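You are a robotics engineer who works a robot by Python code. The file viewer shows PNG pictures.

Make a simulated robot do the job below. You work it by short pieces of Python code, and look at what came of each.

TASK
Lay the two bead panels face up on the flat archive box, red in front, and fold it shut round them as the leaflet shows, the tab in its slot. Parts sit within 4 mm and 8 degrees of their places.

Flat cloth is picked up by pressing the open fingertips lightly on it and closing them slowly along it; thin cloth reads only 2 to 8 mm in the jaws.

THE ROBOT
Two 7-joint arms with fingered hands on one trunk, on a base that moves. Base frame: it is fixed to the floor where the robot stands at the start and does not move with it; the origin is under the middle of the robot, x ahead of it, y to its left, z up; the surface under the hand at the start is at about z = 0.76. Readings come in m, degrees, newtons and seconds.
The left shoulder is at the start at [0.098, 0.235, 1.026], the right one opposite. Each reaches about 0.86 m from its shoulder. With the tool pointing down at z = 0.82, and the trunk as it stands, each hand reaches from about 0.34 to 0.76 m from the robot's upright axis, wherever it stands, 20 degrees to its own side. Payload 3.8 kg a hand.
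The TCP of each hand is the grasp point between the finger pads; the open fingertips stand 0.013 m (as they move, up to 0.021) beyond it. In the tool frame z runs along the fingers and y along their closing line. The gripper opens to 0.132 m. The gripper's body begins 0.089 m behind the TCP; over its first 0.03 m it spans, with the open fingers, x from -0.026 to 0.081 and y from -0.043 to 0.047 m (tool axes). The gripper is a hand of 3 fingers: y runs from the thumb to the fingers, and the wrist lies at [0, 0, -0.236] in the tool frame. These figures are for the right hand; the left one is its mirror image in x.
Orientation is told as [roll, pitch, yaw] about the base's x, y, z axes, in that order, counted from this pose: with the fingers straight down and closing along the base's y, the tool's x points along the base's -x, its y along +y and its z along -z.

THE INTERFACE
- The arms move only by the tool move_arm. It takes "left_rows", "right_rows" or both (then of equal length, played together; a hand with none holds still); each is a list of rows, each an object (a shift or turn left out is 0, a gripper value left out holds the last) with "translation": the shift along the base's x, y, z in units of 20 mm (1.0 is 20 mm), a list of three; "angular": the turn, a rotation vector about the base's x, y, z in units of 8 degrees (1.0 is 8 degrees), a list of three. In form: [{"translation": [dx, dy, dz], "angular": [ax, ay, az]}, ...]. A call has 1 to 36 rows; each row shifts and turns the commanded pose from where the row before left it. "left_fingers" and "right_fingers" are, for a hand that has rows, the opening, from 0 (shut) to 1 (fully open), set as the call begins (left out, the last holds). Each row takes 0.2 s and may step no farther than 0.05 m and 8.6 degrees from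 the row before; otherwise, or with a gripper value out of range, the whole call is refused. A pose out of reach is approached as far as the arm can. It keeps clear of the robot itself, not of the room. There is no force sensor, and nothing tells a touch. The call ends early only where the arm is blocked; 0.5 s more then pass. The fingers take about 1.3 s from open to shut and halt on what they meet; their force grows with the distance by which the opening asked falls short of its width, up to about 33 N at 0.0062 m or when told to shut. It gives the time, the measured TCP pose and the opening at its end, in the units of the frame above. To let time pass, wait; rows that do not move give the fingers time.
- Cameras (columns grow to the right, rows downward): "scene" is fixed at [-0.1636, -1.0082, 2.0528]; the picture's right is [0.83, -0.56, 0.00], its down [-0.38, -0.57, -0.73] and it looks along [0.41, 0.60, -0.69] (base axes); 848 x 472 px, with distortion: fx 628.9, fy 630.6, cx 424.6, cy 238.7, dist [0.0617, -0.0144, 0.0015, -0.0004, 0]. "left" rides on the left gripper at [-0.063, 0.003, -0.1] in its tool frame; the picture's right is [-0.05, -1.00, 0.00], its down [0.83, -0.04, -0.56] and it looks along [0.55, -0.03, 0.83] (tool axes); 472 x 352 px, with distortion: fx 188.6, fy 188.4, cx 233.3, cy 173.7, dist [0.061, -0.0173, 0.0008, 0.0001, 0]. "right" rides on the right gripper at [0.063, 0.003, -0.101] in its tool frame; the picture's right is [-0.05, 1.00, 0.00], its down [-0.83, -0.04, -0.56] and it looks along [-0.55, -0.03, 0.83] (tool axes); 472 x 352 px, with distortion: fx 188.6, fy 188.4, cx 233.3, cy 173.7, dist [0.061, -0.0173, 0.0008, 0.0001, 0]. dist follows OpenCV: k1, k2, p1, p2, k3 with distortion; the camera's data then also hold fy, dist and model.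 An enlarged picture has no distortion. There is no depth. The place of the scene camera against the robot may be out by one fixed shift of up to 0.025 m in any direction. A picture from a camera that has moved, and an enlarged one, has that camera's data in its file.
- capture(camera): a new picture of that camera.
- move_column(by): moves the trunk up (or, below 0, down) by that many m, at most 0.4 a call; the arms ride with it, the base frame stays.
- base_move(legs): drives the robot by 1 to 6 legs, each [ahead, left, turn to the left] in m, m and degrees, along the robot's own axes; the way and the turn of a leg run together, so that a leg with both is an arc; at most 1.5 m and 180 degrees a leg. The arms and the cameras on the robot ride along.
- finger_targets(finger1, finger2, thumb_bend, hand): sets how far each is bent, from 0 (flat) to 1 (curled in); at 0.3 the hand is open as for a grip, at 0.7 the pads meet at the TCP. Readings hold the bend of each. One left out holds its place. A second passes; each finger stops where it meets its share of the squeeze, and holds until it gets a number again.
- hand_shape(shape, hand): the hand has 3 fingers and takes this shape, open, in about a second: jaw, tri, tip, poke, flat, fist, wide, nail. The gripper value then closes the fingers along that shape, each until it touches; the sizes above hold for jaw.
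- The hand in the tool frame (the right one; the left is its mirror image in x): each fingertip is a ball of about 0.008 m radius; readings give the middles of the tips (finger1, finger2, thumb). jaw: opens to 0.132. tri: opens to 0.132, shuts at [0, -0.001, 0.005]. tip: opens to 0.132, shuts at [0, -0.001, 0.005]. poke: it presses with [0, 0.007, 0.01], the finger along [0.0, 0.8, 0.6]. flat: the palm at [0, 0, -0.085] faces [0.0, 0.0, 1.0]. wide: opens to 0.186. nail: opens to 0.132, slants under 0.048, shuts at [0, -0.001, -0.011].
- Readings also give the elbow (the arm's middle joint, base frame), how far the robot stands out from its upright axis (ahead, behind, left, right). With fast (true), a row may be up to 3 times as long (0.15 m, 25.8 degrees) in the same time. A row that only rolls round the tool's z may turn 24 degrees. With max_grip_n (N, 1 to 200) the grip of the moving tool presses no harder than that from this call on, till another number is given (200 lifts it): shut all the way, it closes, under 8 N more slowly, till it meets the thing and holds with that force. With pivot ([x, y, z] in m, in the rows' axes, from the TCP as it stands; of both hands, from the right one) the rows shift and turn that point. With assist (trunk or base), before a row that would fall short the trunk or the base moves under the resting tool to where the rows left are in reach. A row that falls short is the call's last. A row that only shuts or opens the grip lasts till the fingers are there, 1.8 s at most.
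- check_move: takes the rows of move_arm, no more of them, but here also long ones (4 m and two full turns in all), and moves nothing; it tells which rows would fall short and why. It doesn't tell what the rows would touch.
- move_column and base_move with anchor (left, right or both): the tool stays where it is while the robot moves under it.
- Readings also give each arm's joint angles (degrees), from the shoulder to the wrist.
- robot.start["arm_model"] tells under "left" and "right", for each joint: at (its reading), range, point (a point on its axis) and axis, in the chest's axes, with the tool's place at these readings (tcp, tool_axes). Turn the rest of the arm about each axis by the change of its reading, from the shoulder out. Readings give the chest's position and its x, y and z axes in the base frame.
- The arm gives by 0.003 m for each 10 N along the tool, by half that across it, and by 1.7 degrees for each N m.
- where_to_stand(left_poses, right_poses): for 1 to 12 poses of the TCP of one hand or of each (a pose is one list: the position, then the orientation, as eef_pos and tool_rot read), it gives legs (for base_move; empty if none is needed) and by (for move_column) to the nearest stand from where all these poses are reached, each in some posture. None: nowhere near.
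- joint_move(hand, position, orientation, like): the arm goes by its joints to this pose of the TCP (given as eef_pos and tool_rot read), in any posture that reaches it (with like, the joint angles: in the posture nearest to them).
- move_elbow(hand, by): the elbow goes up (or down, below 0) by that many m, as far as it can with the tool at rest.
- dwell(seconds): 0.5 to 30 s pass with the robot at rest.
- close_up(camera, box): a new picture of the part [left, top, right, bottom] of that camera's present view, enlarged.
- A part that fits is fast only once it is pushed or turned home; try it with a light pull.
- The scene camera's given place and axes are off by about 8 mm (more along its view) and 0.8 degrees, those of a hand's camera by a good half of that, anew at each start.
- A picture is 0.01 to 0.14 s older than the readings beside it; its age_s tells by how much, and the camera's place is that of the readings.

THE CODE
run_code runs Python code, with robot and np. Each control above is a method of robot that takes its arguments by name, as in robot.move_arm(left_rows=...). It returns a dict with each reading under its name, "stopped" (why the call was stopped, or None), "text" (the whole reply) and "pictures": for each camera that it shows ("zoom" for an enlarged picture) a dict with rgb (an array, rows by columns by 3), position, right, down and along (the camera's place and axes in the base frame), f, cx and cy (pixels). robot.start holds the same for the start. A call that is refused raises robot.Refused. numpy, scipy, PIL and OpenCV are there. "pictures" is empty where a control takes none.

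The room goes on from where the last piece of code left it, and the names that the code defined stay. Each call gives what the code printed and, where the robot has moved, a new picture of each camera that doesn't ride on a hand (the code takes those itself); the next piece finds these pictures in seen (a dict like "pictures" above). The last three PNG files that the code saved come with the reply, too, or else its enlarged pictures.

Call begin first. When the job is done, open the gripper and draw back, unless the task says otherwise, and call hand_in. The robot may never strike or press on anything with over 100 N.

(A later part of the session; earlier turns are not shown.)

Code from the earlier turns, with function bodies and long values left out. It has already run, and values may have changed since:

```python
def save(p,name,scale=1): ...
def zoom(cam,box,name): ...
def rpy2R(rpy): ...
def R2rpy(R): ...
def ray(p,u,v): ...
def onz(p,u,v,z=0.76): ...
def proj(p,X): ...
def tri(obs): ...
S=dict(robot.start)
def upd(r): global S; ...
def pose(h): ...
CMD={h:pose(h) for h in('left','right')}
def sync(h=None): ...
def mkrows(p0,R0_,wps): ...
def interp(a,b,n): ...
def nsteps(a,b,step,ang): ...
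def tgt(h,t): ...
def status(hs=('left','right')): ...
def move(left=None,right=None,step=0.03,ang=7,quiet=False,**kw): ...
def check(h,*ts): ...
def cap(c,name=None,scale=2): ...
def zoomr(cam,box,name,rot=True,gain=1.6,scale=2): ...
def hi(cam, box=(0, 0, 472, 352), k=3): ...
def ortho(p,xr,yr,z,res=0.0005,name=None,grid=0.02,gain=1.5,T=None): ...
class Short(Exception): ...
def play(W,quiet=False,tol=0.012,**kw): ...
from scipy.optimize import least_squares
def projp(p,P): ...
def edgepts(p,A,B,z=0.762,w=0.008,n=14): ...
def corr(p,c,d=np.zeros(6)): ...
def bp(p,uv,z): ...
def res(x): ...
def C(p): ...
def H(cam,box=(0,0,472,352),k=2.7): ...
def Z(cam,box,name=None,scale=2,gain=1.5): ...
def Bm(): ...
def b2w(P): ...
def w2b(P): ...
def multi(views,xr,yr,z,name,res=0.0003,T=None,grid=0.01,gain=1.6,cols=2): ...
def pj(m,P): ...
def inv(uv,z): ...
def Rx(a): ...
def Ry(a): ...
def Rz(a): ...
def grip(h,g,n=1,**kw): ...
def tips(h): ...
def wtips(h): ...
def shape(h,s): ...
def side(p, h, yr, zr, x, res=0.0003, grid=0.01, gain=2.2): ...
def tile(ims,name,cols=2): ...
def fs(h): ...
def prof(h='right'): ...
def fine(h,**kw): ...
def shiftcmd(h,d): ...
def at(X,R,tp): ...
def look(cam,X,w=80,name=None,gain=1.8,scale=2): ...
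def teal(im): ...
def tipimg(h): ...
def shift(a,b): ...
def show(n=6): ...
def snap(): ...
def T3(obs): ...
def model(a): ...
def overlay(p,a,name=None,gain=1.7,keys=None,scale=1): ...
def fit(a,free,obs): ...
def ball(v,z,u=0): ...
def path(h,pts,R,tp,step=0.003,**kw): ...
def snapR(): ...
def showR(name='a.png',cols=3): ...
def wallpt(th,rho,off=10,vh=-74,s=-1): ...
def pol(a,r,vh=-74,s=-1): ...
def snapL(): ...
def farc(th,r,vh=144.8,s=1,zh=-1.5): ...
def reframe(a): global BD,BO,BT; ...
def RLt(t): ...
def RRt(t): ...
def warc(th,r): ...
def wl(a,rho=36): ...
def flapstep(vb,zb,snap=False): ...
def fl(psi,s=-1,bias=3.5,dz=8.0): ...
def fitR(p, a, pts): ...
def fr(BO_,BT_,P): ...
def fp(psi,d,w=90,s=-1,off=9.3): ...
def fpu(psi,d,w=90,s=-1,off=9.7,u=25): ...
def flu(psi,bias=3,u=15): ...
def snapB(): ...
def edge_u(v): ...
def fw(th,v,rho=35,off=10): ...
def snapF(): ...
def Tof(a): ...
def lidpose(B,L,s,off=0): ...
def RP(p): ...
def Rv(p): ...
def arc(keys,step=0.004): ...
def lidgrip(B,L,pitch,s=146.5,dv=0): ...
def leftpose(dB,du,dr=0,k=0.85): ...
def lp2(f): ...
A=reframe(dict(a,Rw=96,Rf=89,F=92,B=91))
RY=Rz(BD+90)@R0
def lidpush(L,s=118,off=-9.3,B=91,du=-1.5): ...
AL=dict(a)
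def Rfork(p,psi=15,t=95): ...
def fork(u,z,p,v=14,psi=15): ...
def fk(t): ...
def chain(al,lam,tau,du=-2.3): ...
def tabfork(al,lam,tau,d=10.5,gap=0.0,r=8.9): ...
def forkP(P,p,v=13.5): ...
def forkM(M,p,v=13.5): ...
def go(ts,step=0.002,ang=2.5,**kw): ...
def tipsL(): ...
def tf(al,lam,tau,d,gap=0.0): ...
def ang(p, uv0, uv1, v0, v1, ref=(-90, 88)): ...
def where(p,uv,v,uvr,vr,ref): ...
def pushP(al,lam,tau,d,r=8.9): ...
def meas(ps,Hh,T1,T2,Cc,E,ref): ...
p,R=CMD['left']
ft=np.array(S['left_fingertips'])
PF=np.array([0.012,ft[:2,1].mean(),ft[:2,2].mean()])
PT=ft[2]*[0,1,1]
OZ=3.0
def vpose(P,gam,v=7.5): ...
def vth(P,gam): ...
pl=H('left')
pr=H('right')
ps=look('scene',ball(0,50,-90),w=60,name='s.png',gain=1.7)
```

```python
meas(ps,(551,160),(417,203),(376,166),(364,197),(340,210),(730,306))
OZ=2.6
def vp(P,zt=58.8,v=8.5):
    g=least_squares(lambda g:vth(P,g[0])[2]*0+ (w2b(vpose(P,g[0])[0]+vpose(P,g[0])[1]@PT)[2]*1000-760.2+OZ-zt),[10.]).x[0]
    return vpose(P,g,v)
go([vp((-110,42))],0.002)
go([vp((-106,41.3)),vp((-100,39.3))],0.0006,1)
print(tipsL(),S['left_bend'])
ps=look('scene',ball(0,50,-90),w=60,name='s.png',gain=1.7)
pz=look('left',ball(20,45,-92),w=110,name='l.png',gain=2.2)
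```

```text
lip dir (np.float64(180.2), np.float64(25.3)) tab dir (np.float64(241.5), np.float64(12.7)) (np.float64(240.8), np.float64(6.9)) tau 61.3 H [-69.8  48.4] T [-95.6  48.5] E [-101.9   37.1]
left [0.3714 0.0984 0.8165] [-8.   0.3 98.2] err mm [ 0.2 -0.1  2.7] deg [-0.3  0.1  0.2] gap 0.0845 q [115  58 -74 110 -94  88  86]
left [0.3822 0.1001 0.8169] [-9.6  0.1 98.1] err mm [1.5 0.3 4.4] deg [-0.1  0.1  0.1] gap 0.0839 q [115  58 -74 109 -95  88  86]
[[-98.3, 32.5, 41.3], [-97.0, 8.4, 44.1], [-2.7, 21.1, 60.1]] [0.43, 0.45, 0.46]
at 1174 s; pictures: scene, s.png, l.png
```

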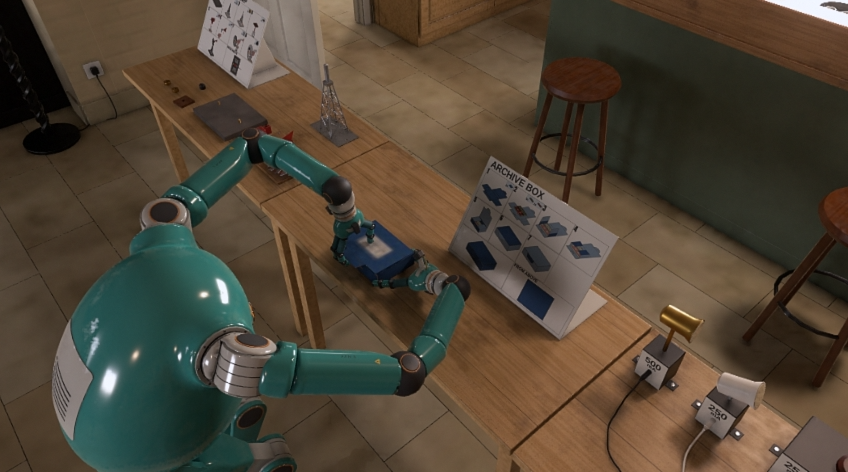

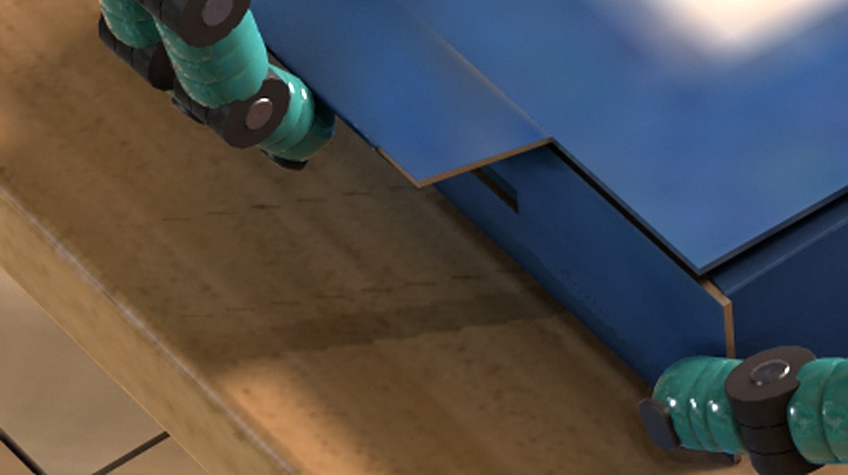

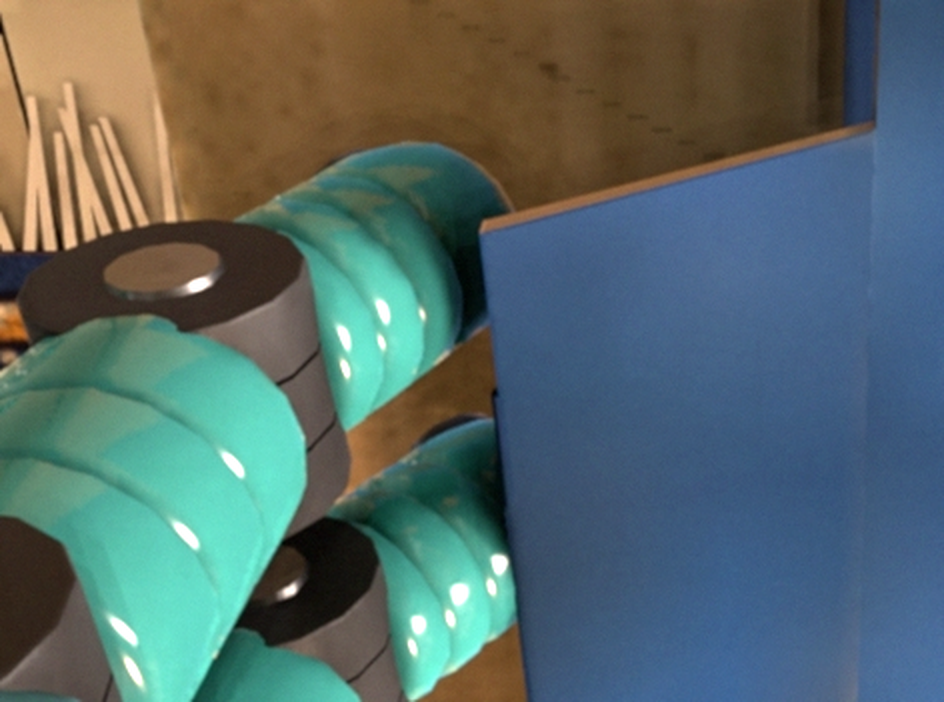

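```python
upd(robot.dwell(seconds=3))
print(tipsL(),S['left_bend'])
go([vp((-106,39.5)),vp((-118,38))],0.0015,1)
print(tipsL(),S['left_bend'])
ps=look('scene',ball(0,50,-90),w=60,name='s.png',gain=2.2)
pz=look('left',ball(20,45,-92),w=110,name='l.png',gain=2.5)
```

```text
[[-98.1, 32.8, 41.4], [-95.2, 8.9, 44.8], [-2.9, 21.2, 60.1]] [0.43, 0.46, 0.46]
left [0.3643 0.0979 0.8153] [-10.2   0.   98.2] err mm [1.7 0.6 3.4] deg [-0.   0.3  0.2] gap 0.0853 q [115  58 -74 113 -96  88  89]
[[-116.2, 32.8, 39.2], [-110.9, 8.7, 41.9], [-18.9, 20.8, 59.8]] [0.43, 0.47, 0.46]
at 1180 s; pictures: scene, s.png, l.png
```

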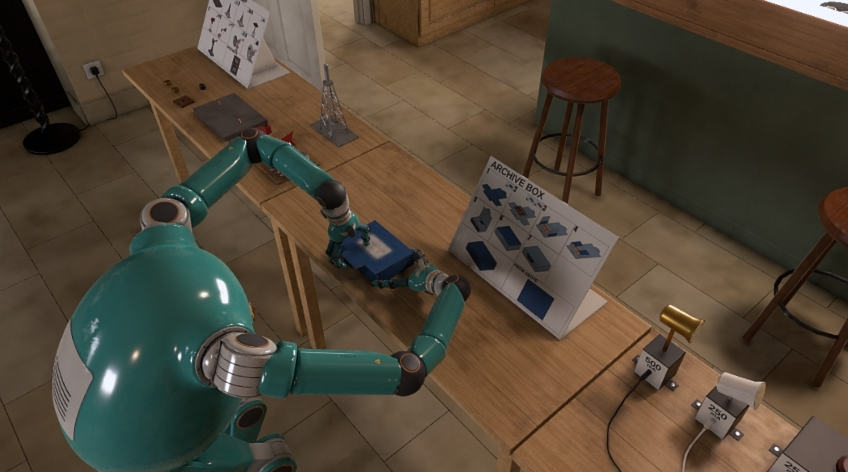

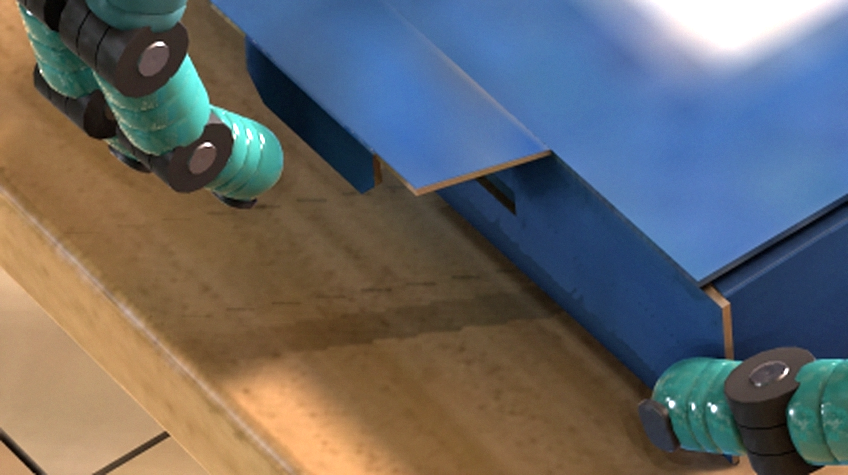

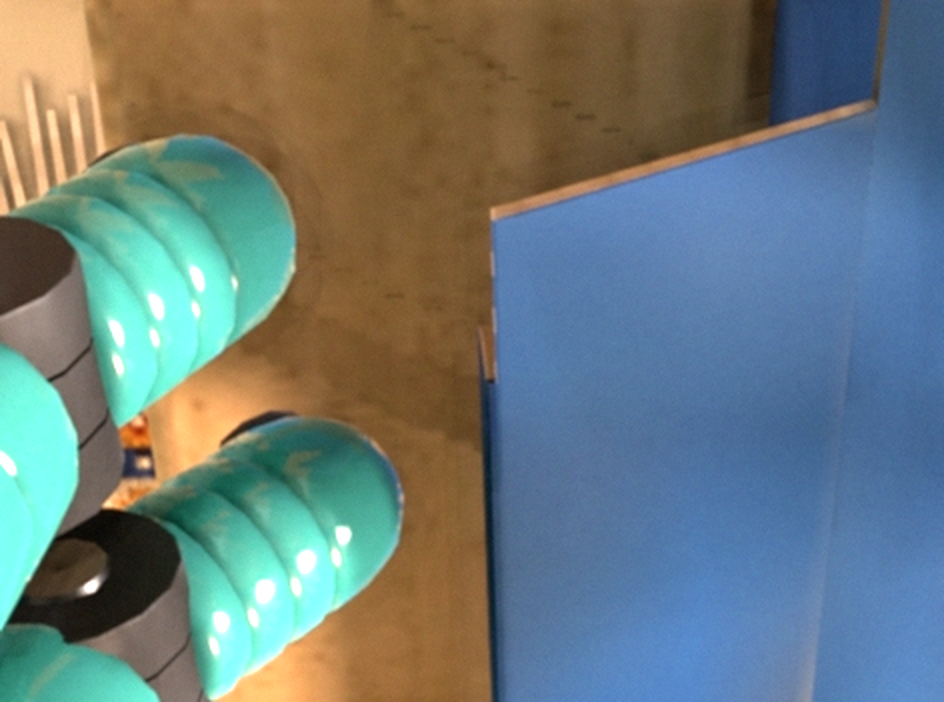

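```python
meas(ps,(551,152),(416,192),(377,155),(380,181),(366,192),(729,305))
cam=w2b(pz['position'])*1000-[0,0,760.2]; print(cam)
def hitv(p,uv,v,x0=(-90,50)): return np.round(least_squares(lambda x:proj(p,ball(v,x[1],x[0]))[0]-np.array(uv),x0).x,1)
s=pz['rgb'].shape; print(s)
k=s[1]/944
for n,uv,v in (('H',(876,103),44),('T',(492,212),36),('root',(489,378),23),('ch',(485,328),23)): print(n,hitv(pz,np.array(uv)*k,v))
```

```text
lip dir (np.float64(178.1), np.float64(25.4)) tab dir (np.float64(268.7), np.float64(13.3)) (np.float64(270.7), np.float64(7.1)) tau 90.6 H [-69.4  50.1] T [-95.   50.8] E [-95.3  37.2]
[-94.4165  86.9193 151.5814]
(351, 472, 3)
H [-67.7  46.1]
T [-94.8  45.4]
root [-95.7  46.6]
ch [-95.8  39. ]
at 1180 s; pictures: none, as the robot has not moved
```

```python
go([vp((-110,39.2)),vp((-102.2,39.2))],0.001,1)
print(tipsL(),S['left_bend'])
upd(robot.dwell(seconds=8))
print(tipsL(),S['left_bend'])
go([vp((-108,39)),vp((-120,38))],0.0015,1)
print(tipsL(),S['left_bend'])
ps=look('scene',ball(0,50,-90),w=60,name='s.png',gain=2.2)
pz=look('left',ball(20,45,-92),w=110,name='l.png',gain=2.5)
```

```text
left [0.3796 0.0996 0.8165] [-9.7  0.1 98.1] err mm [1.1 0.1 4. ] deg [-0.1  0.1  0.1] gap 0.0837 q [115  58 -74 109 -96  88  86]
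[[-100.9, 32.4, 40.8], [-97.3, 8.0, 41.4], [-5.6, 20.5, 60.0]] [0.43, 0.46, 0.47]
[[-100.7, 32.5, 40.8], [-97.0, 7.9, 42.6], [-5.4, 20.6, 60.0]] [0.43, 0.47, 0.47]
left [0.3623 0.0973 0.8159] [-10.4   0.1  98.3] err mm [1.7 0.3 4. ] deg [-0.1  0.1  0.3] gap 0.0857 q [115  58 -74 114 -96  88  90]
[[-118.2, 32.3, 39.6], [-112.5, 8.0, 41.8], [-21.3, 20.9, 60.4]] [0.43, 0.47, 0.46]
at 1195 s; pictures: scene, s.png, l.png
```

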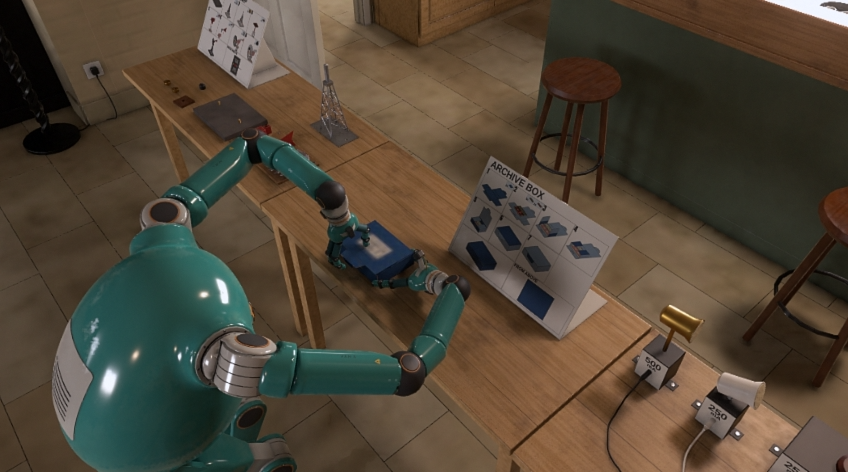

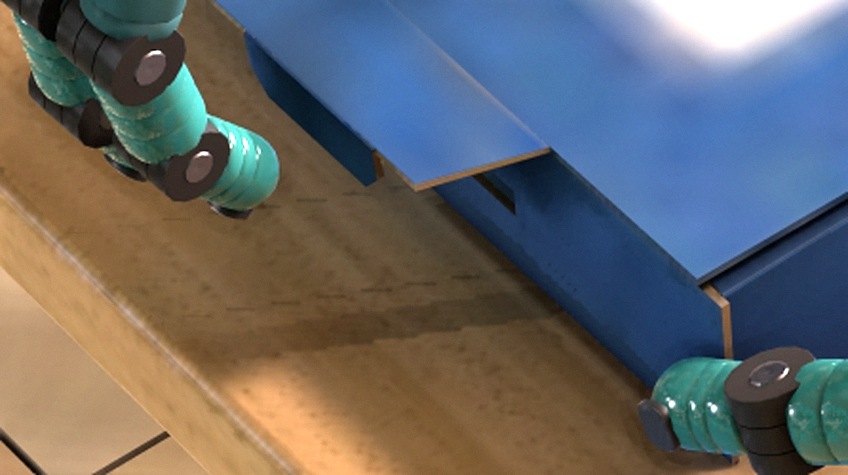

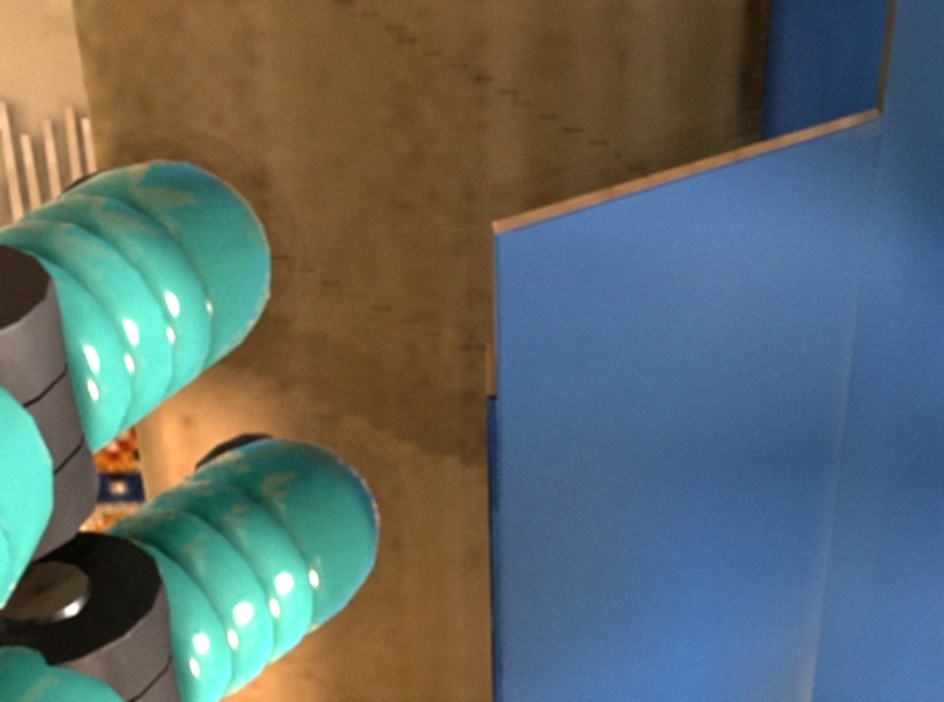

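```python
import inspect
print(tipsL())
ps=look('scene',ball(0,50,-90),w=60,name='s.png',gain=2.2)
```

```text
[[-118.2, 32.3, 39.6], [-112.5, 8.0, 41.8], [-21.3, 20.9, 60.4]]
at 1195 s; pictures: s.png
```

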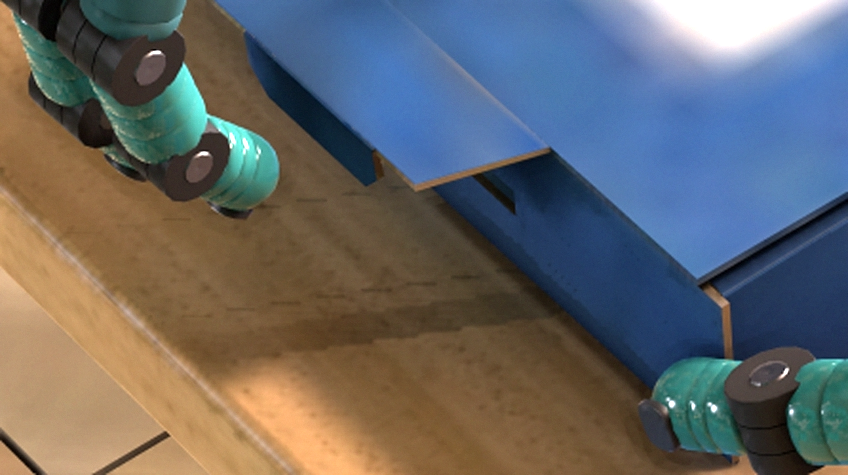

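```python
meas(ps,(550,149),(415,188),(376,151),(382,175),(369,185),(729,305))
print(PF,PT,OZ)
pl=H('left'); pr=H('right')
from PIL import Image
Image.fromarray(pl['rgb']).save('l.png'); Image.fromarray(pr['rgb']).save('r.png')
p=look('scene',ball(0,50,-40),w=200,name='s.png',gain=1.8)
```

```text
lip dir (np.float64(177.5), np.float64(25.4)) tab dir (np.float64(272.8), np.float64(13.2)) (np.float64(276.5), np.float64(7.1)) tau 95.3 H [-69.6  51.1] T [-95.1  52. ] E [-94.5  38.5]
[0.012  0.0515 0.007 ] [-0.     -0.0464  0.004 ] 2.6
at 1195 s; pictures: l.png, r.png, s.png
```

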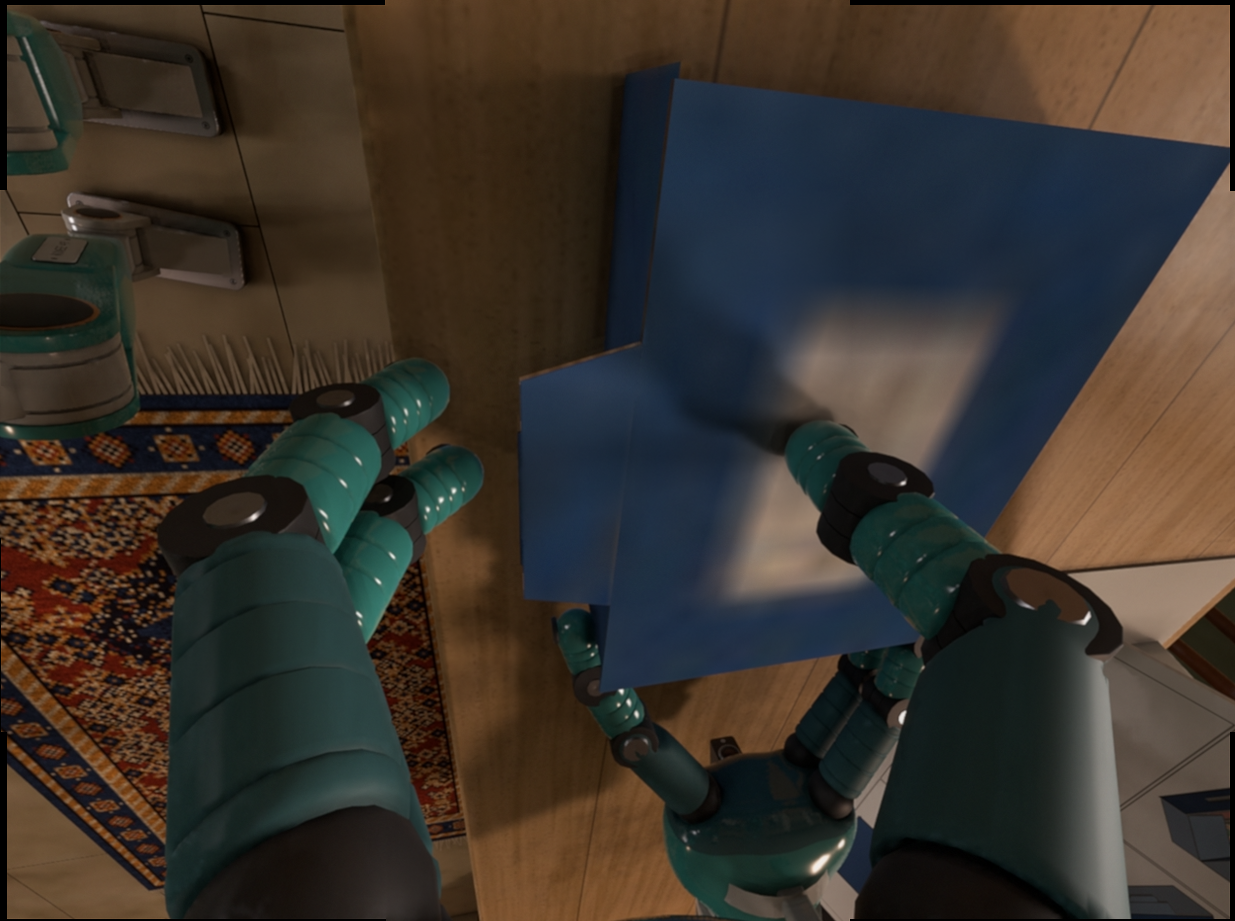

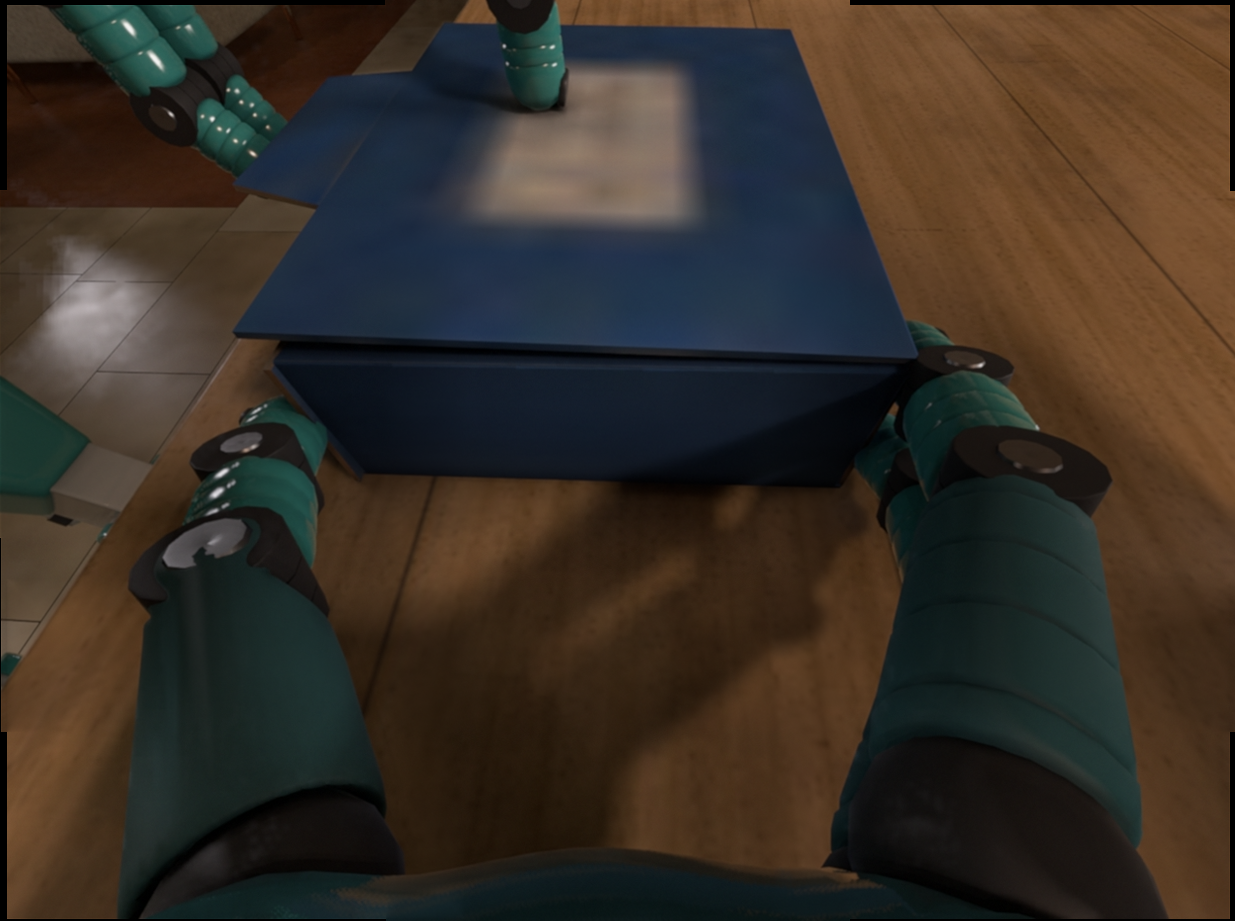

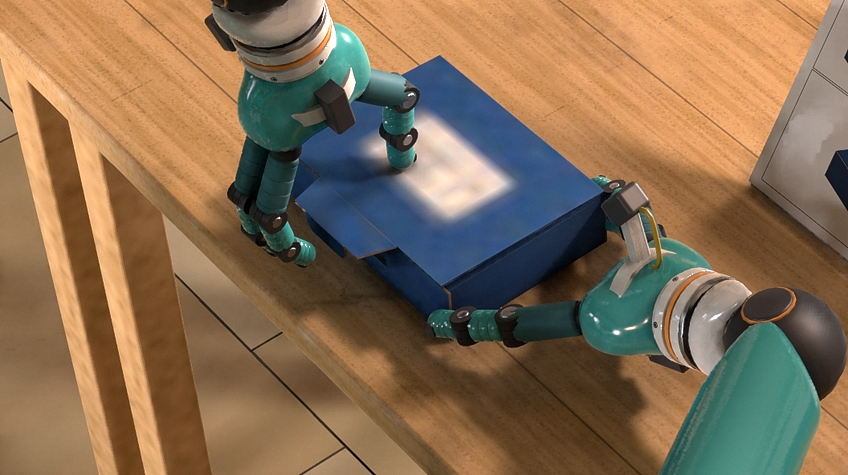

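```python
go([vp((-121,50)),vp((-121,60)),vp((-121,68),zt=59)],step=0.003); print(tipsL())
go([vp((-121,68),zt=59,v=-9.5)],step=0.003); print(tipsL())
r=upd(robot.finger_targets(finger1=0.6,finger2=0.6,hand='left')); print(tipsL())
r=upd(robot.dwell(seconds=2)); print(tipsL())
print(r['text'][:1500])
ps=look('scene',ball(0,50,-70),w=90,name='s.png',gain=2.2)
pr=H('right'); Image.fromarray(pr['rgb']).save('r.png')
```

```text
left [0.3646 0.0968 0.8305] [ 7.1  0.2 98.2] err mm [ 2.4 -0.4  4.3] deg [-0.2  0.   0.2] gap 0.0851 q [115  55 -72  97 -80  93  76]
[[-118.5, 31.6, 69.8], [-112.4, 7.3, 70.2], [-21.4, 19.8, 60.1]]
left [0.367  0.0786 0.8305] [ 7.   0.1 98.2] err mm [ 2.3 -0.8  4.3] deg [-0.1 -0.   0.2] gap 0.084 q [115  52 -72  95 -80  94  77]
[[-118.7, 13.3, 69.7], [-112.6, -11.1, 70.1], [-21.7, 1.2, 59.9]]
[[-100.1, 13.0, 68.0], [-96.8, -10.6, 68.6], [-20.6, 1.5, 61.1]]
[[-92.0, 12.8, 68.0], [-92.7, -10.5, 68.2], [-20.6, 1.4, 61.1]]
t: 1201.6
left_eef_pos: [0.3671, 0.0786, 0.8305]
left_tool_rot: [7.0, 0.1, 98.2]
left_finger_gap: 0.0578
left_shape: fingers
left_bend: [0.6, 0.6, 0.48]
left_fingertips: [[-0.0115, 0.0247, 0.0053], [0.0118, 0.0255, 0.0053], [0.0001, -0.0469, 0.0035]]
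left_joint angles: [115.3, 52.0, -71.8, 94.9, -79.9, 93.5, 77.3]
left_elbow: [0.2608, 0.352, 1.0513]
right_eef_pos: [0.4473, 0.002, 0.7847]
right_tool_rot: [1.4, 68.3, -78.2]
right_finger_gap: 0.1287
right_shape: wide
right_bend: [0.33, 0.34, 0.3]
right_fingertips: [[0.012, 0.0695, 0.0071], [-0.0123, 0.0674, 0.0047], [0.0, -0.0788, 0.0017]]
right_joint angles: [87.9, 46.0, -56.0, 65.6, 138.7, -64.1, 3.6]
right_elbow: [0.2305, -0.3648, 0.9096]
trunk travel left (down, up): [-0.325, 0.157]
robot x, y, heading: [-0.1403, -0.0012, 0.1]
stands out: [0.673, 0.283, 0.412, 0.438]
chest position: [-0.0887, -0.0, 1.0287]
chest axes: [[0.8599, 0.0, -0.5104], [0.0, 1.0, 0.0], [0.5104, 0.0, 0.8599]]
at 1202 s; pictures: scene, s.png, r.png
```

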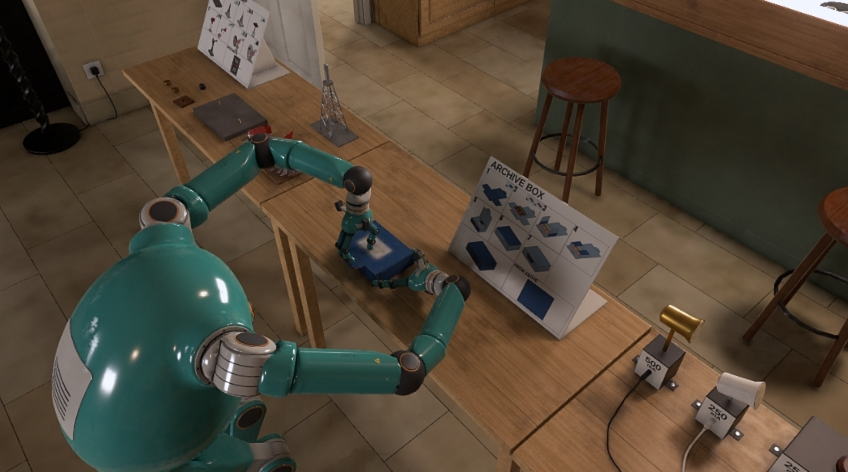

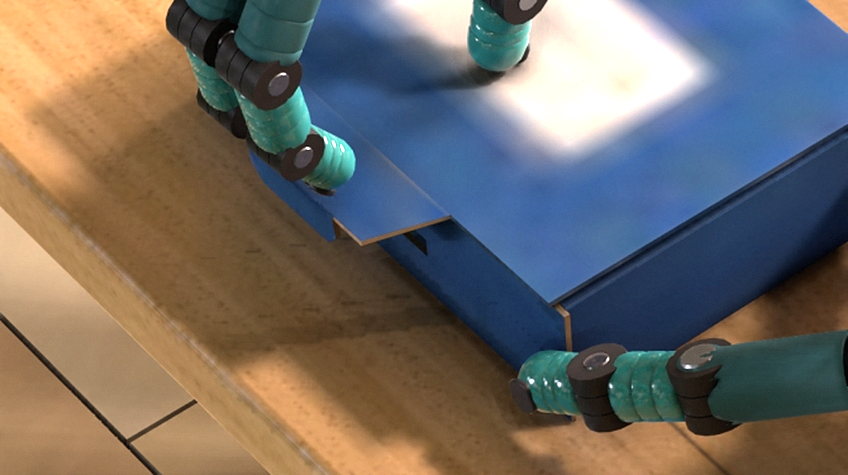

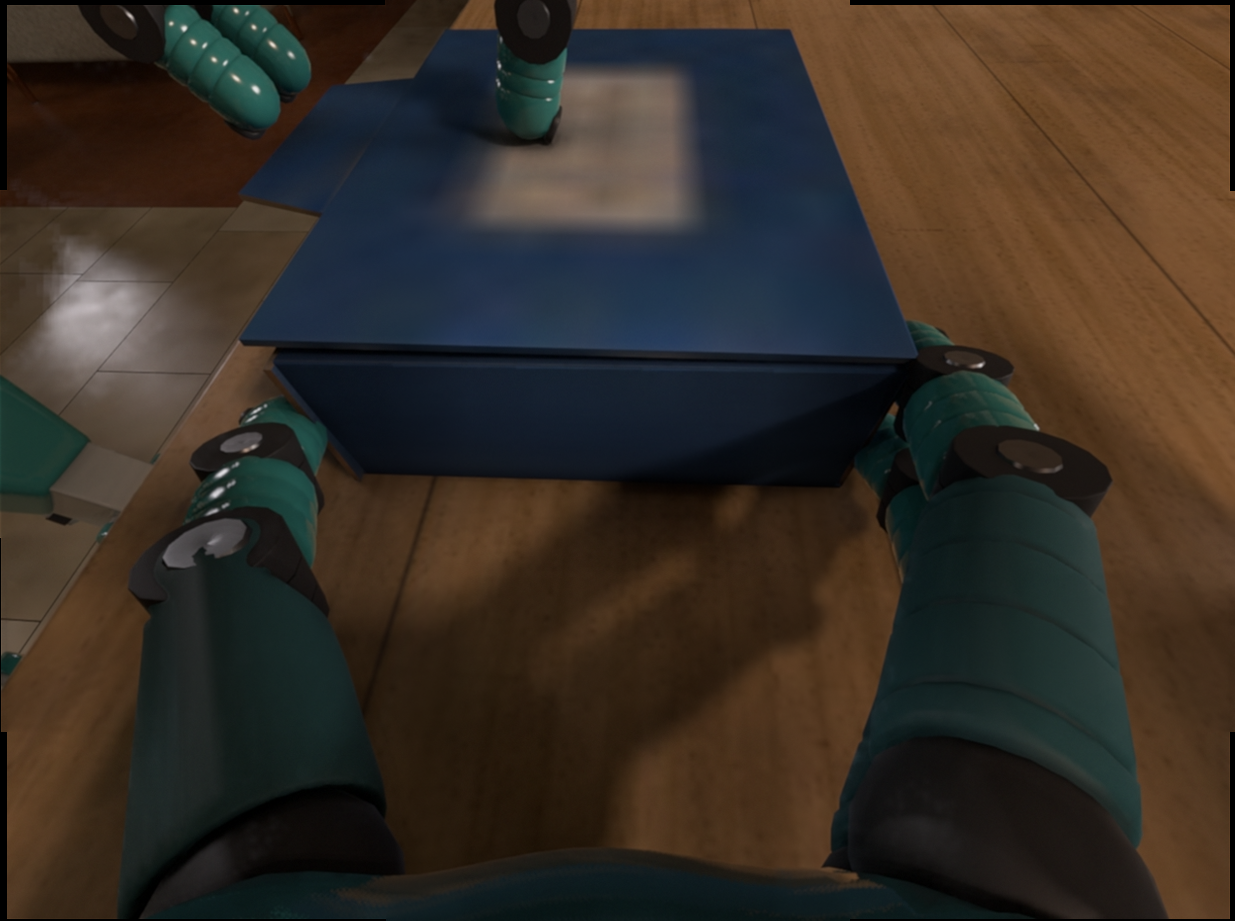

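```python
r=upd(robot.dwell(seconds=1)); 
ft=np.array(r['left_fingertips']); print(ft)
PF=(ft[0]+ft[1])/2; PT=ft[2].copy()
def tb(t,P): return w2b(t[0]+t[1]@P)*1000-[0,0,760.2]
m=np.array(tipsL()); offF=(m[0]+m[1])/2-tb(CMD['left'],PF); offT=m[2]-tb(CMD['left'],PT); print(offF,offT)
def mp(P,gam,v=1.5): return at(ball(v-offF[1],P[1]-offF[2],P[0]-offF[0]),Rv(gam)@RY,PF)
def mq(P,zt=60.5,v=1.5):
    g=least_squares(lambda g:tb(mp(P,g[0],v),PT)[2]+offT[2]-zt,[10.]).x[0]
    return mp(P,g,v)
Hc=np.array([-69.6,48.5])
def lipP(l,d,r=8.8): 
    a=np.radians(l); return Hc+d*np.array([-np.cos(a),-np.sin(a)])+r*np.array([-np.sin(a),np.cos(a)])
for l,d in [(0,20),(15,20),(30,19),(45,18),(60,17),(75,16.5),(90,16)]:
    t=mq(lipP(l,d)); print(l,lipP(l,d).round(1),(tb(t,PT)+offT).round(1),np.degrees(np.arccos(-t[1][2,2])).round(1))
```

```text
[[-0.0115  0.0247  0.0053]
 [ 0.0118  0.0255  0.0053]
 [ 0.0001 -0.0469  0.0035]]
[ 2.1906 -1.2     4.2471] [ 2.2608 -1.      4.2649]
0 [-89.6  57.3] [-17.6   1.7  60.5] 1.1
15 [-91.2  51.8] [-19.6   1.7  60.5] 5.5
30 [-90.5  46.6] [-19.7   1.7  60.5] 9.7
45 [-88.6  42. ] [-18.9   1.7  60.5] 13.4
60 [-85.7  38.2] [-17.2   1.7  60.5] 16.6
75 [-82.4  34.8] [-15.    1.7  60.5] 19.4
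90 [-78.4  32.5] [-12.    1.7  60.5] 21.4
at 1203 s; pictures: scene
```

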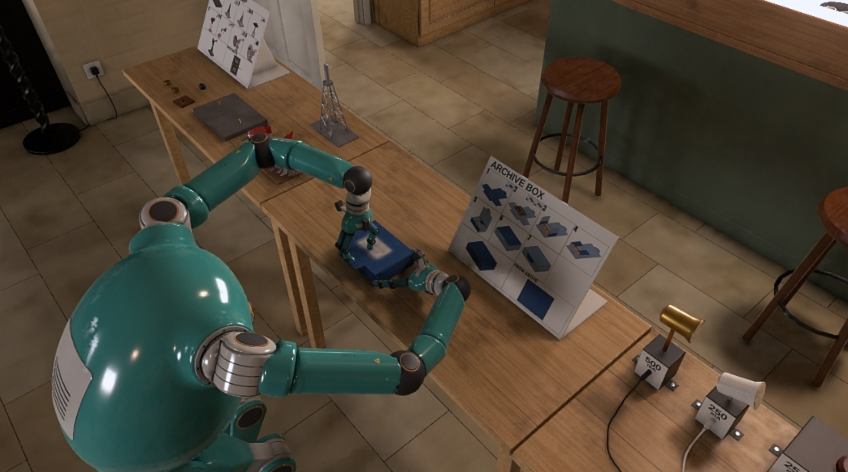

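```python
go([mq((-90,64),61),mq(lipP(0,20),60.5),mq(lipP(15,20),60),mq(lipP(30,19),59.5),mq(lipP(45,18),59)],step=0.002); print(tipsL())
ps=look('scene',ball(0,40,-80),w=60,name='s.png',gain=2.4)
pr=H('right'); Image.fromarray(pr['rgb']).save('r.png')
pl=H('left'); Image.fromarray(pl['rgb']).save('l.png')
```

```text
left [0.3675 0.0796 0.8109] [-12.3   0.   98.3] err mm [ 1.2 -0.4  2.5] deg [ 0.  -0.1  0.3] gap 0.0574 q [115  55 -75 112 -99  88  92]
[[-89.3, 13.7, 40.3], [-89.9, -9.6, 40.1], [-19.7, 2.5, 57.3]]
at 1206 s; pictures: scene, s.png, r.png, l.png
```

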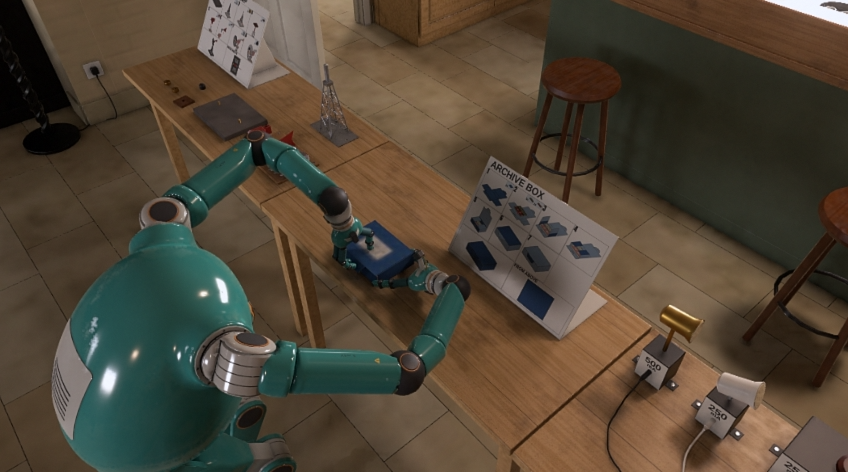

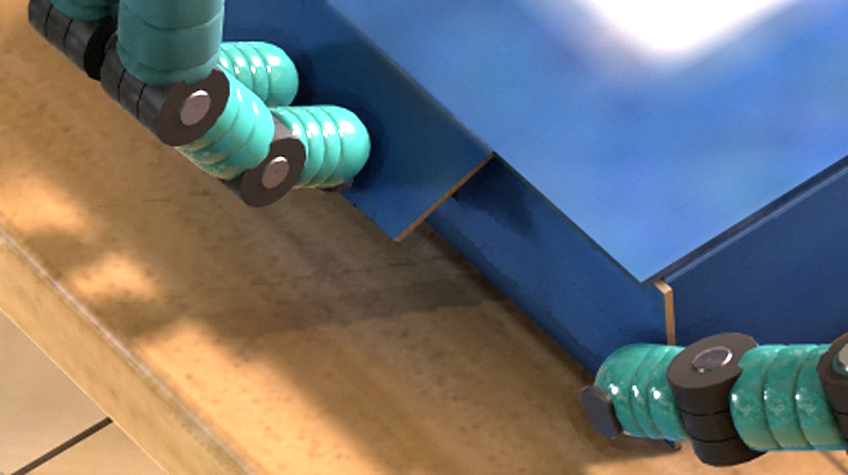

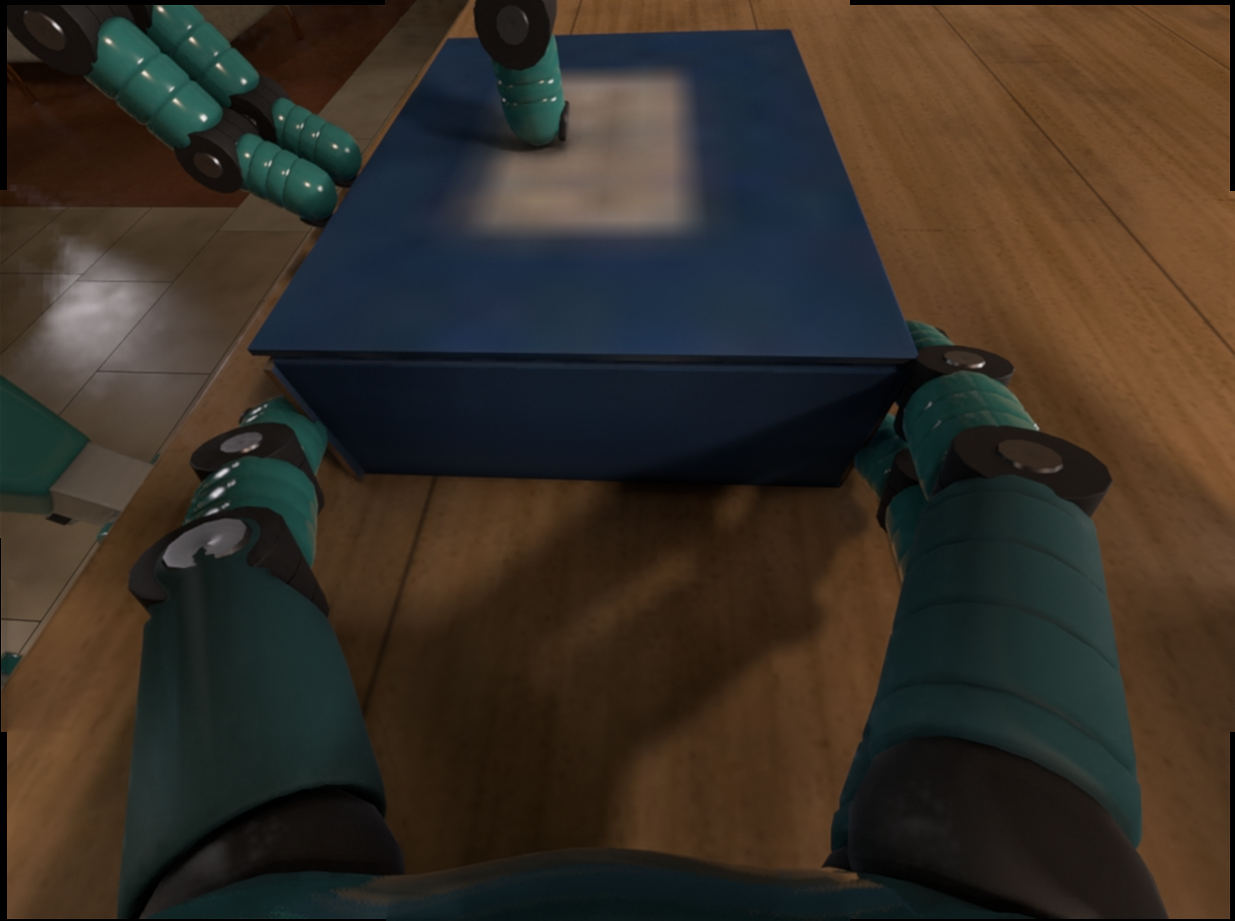

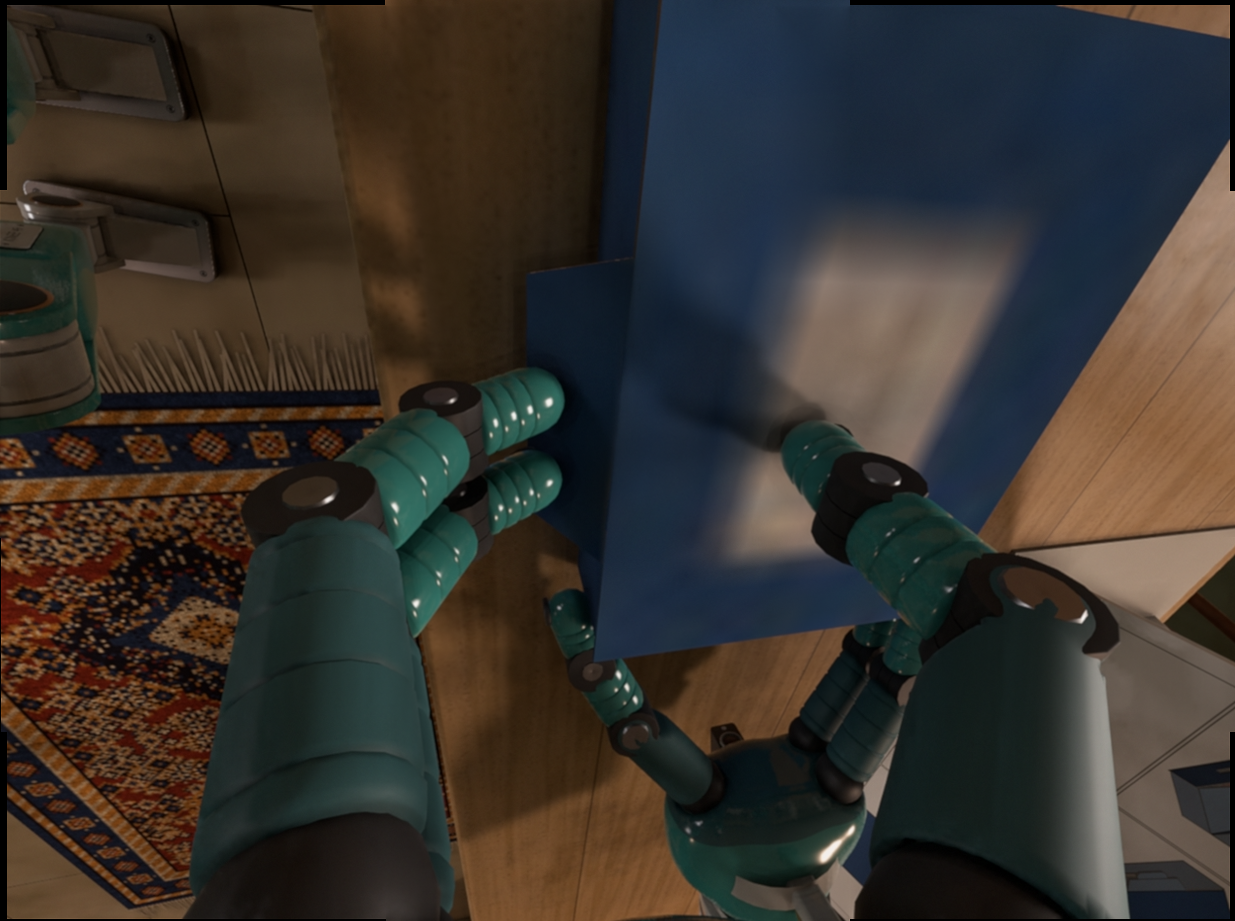

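```python
REF=((671,290),-90.4,(-66,44.4))
print(ang(ps,(492,153),(397,240),-41.5,-33.5,ref=(-69.6,46.5)), where(ps,(492,153),-41.5,*REF), where(ps,(397,240),-33.5,*REF), 'slot corner',where(ps,(458,200),-23.5,*REF))
ps2=look('scene',ball(-25,30,-75),w=36,name='s.png',gain=3.5)
```

```text
(np.float64(224.3), np.float64(25.4)) [-70.  46.] [-88.1  28.3] slot corner [-66.3  15.7]
at 1206 s; pictures: s.png
```

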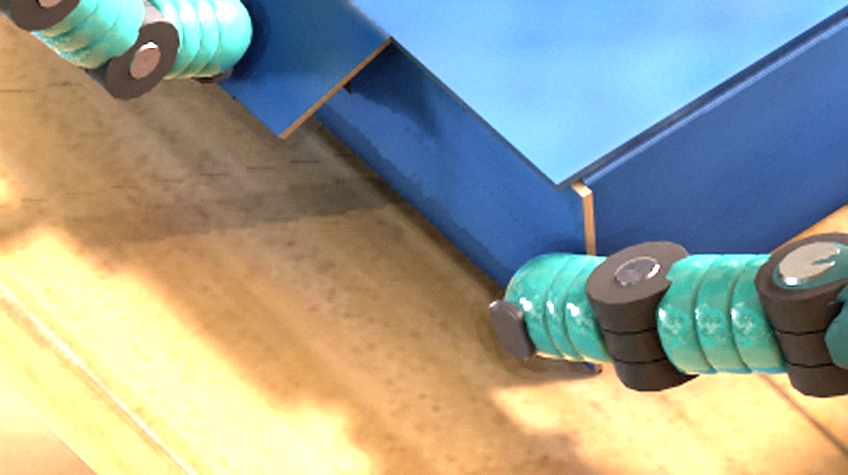

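```python
go([mq(lipP(60,17),59),mq(lipP(75,16),59)],step=0.001); print(tipsL())
ps=look('scene',ball(0,40,-80),w=60,name='s.png',gain=3)
pl=H('left'); Image.fromarray(pl['rgb']).save('l.png')
```

```text
left [0.3731 0.0802 0.8071] [-17.8   0.1  98. ] err mm [ 1.6 -0.5  3.1] deg [-0.1 -0.1  0. ] gap 0.0573 q [ 118   56  -79  116 -104   86   96]
[[-82.1, 14.2, 34.4], [-82.2, -9.8, 33.4], [-14.9, 2.1, 57.9]]
at 1208 s; pictures: scene, s.png, l.png
```

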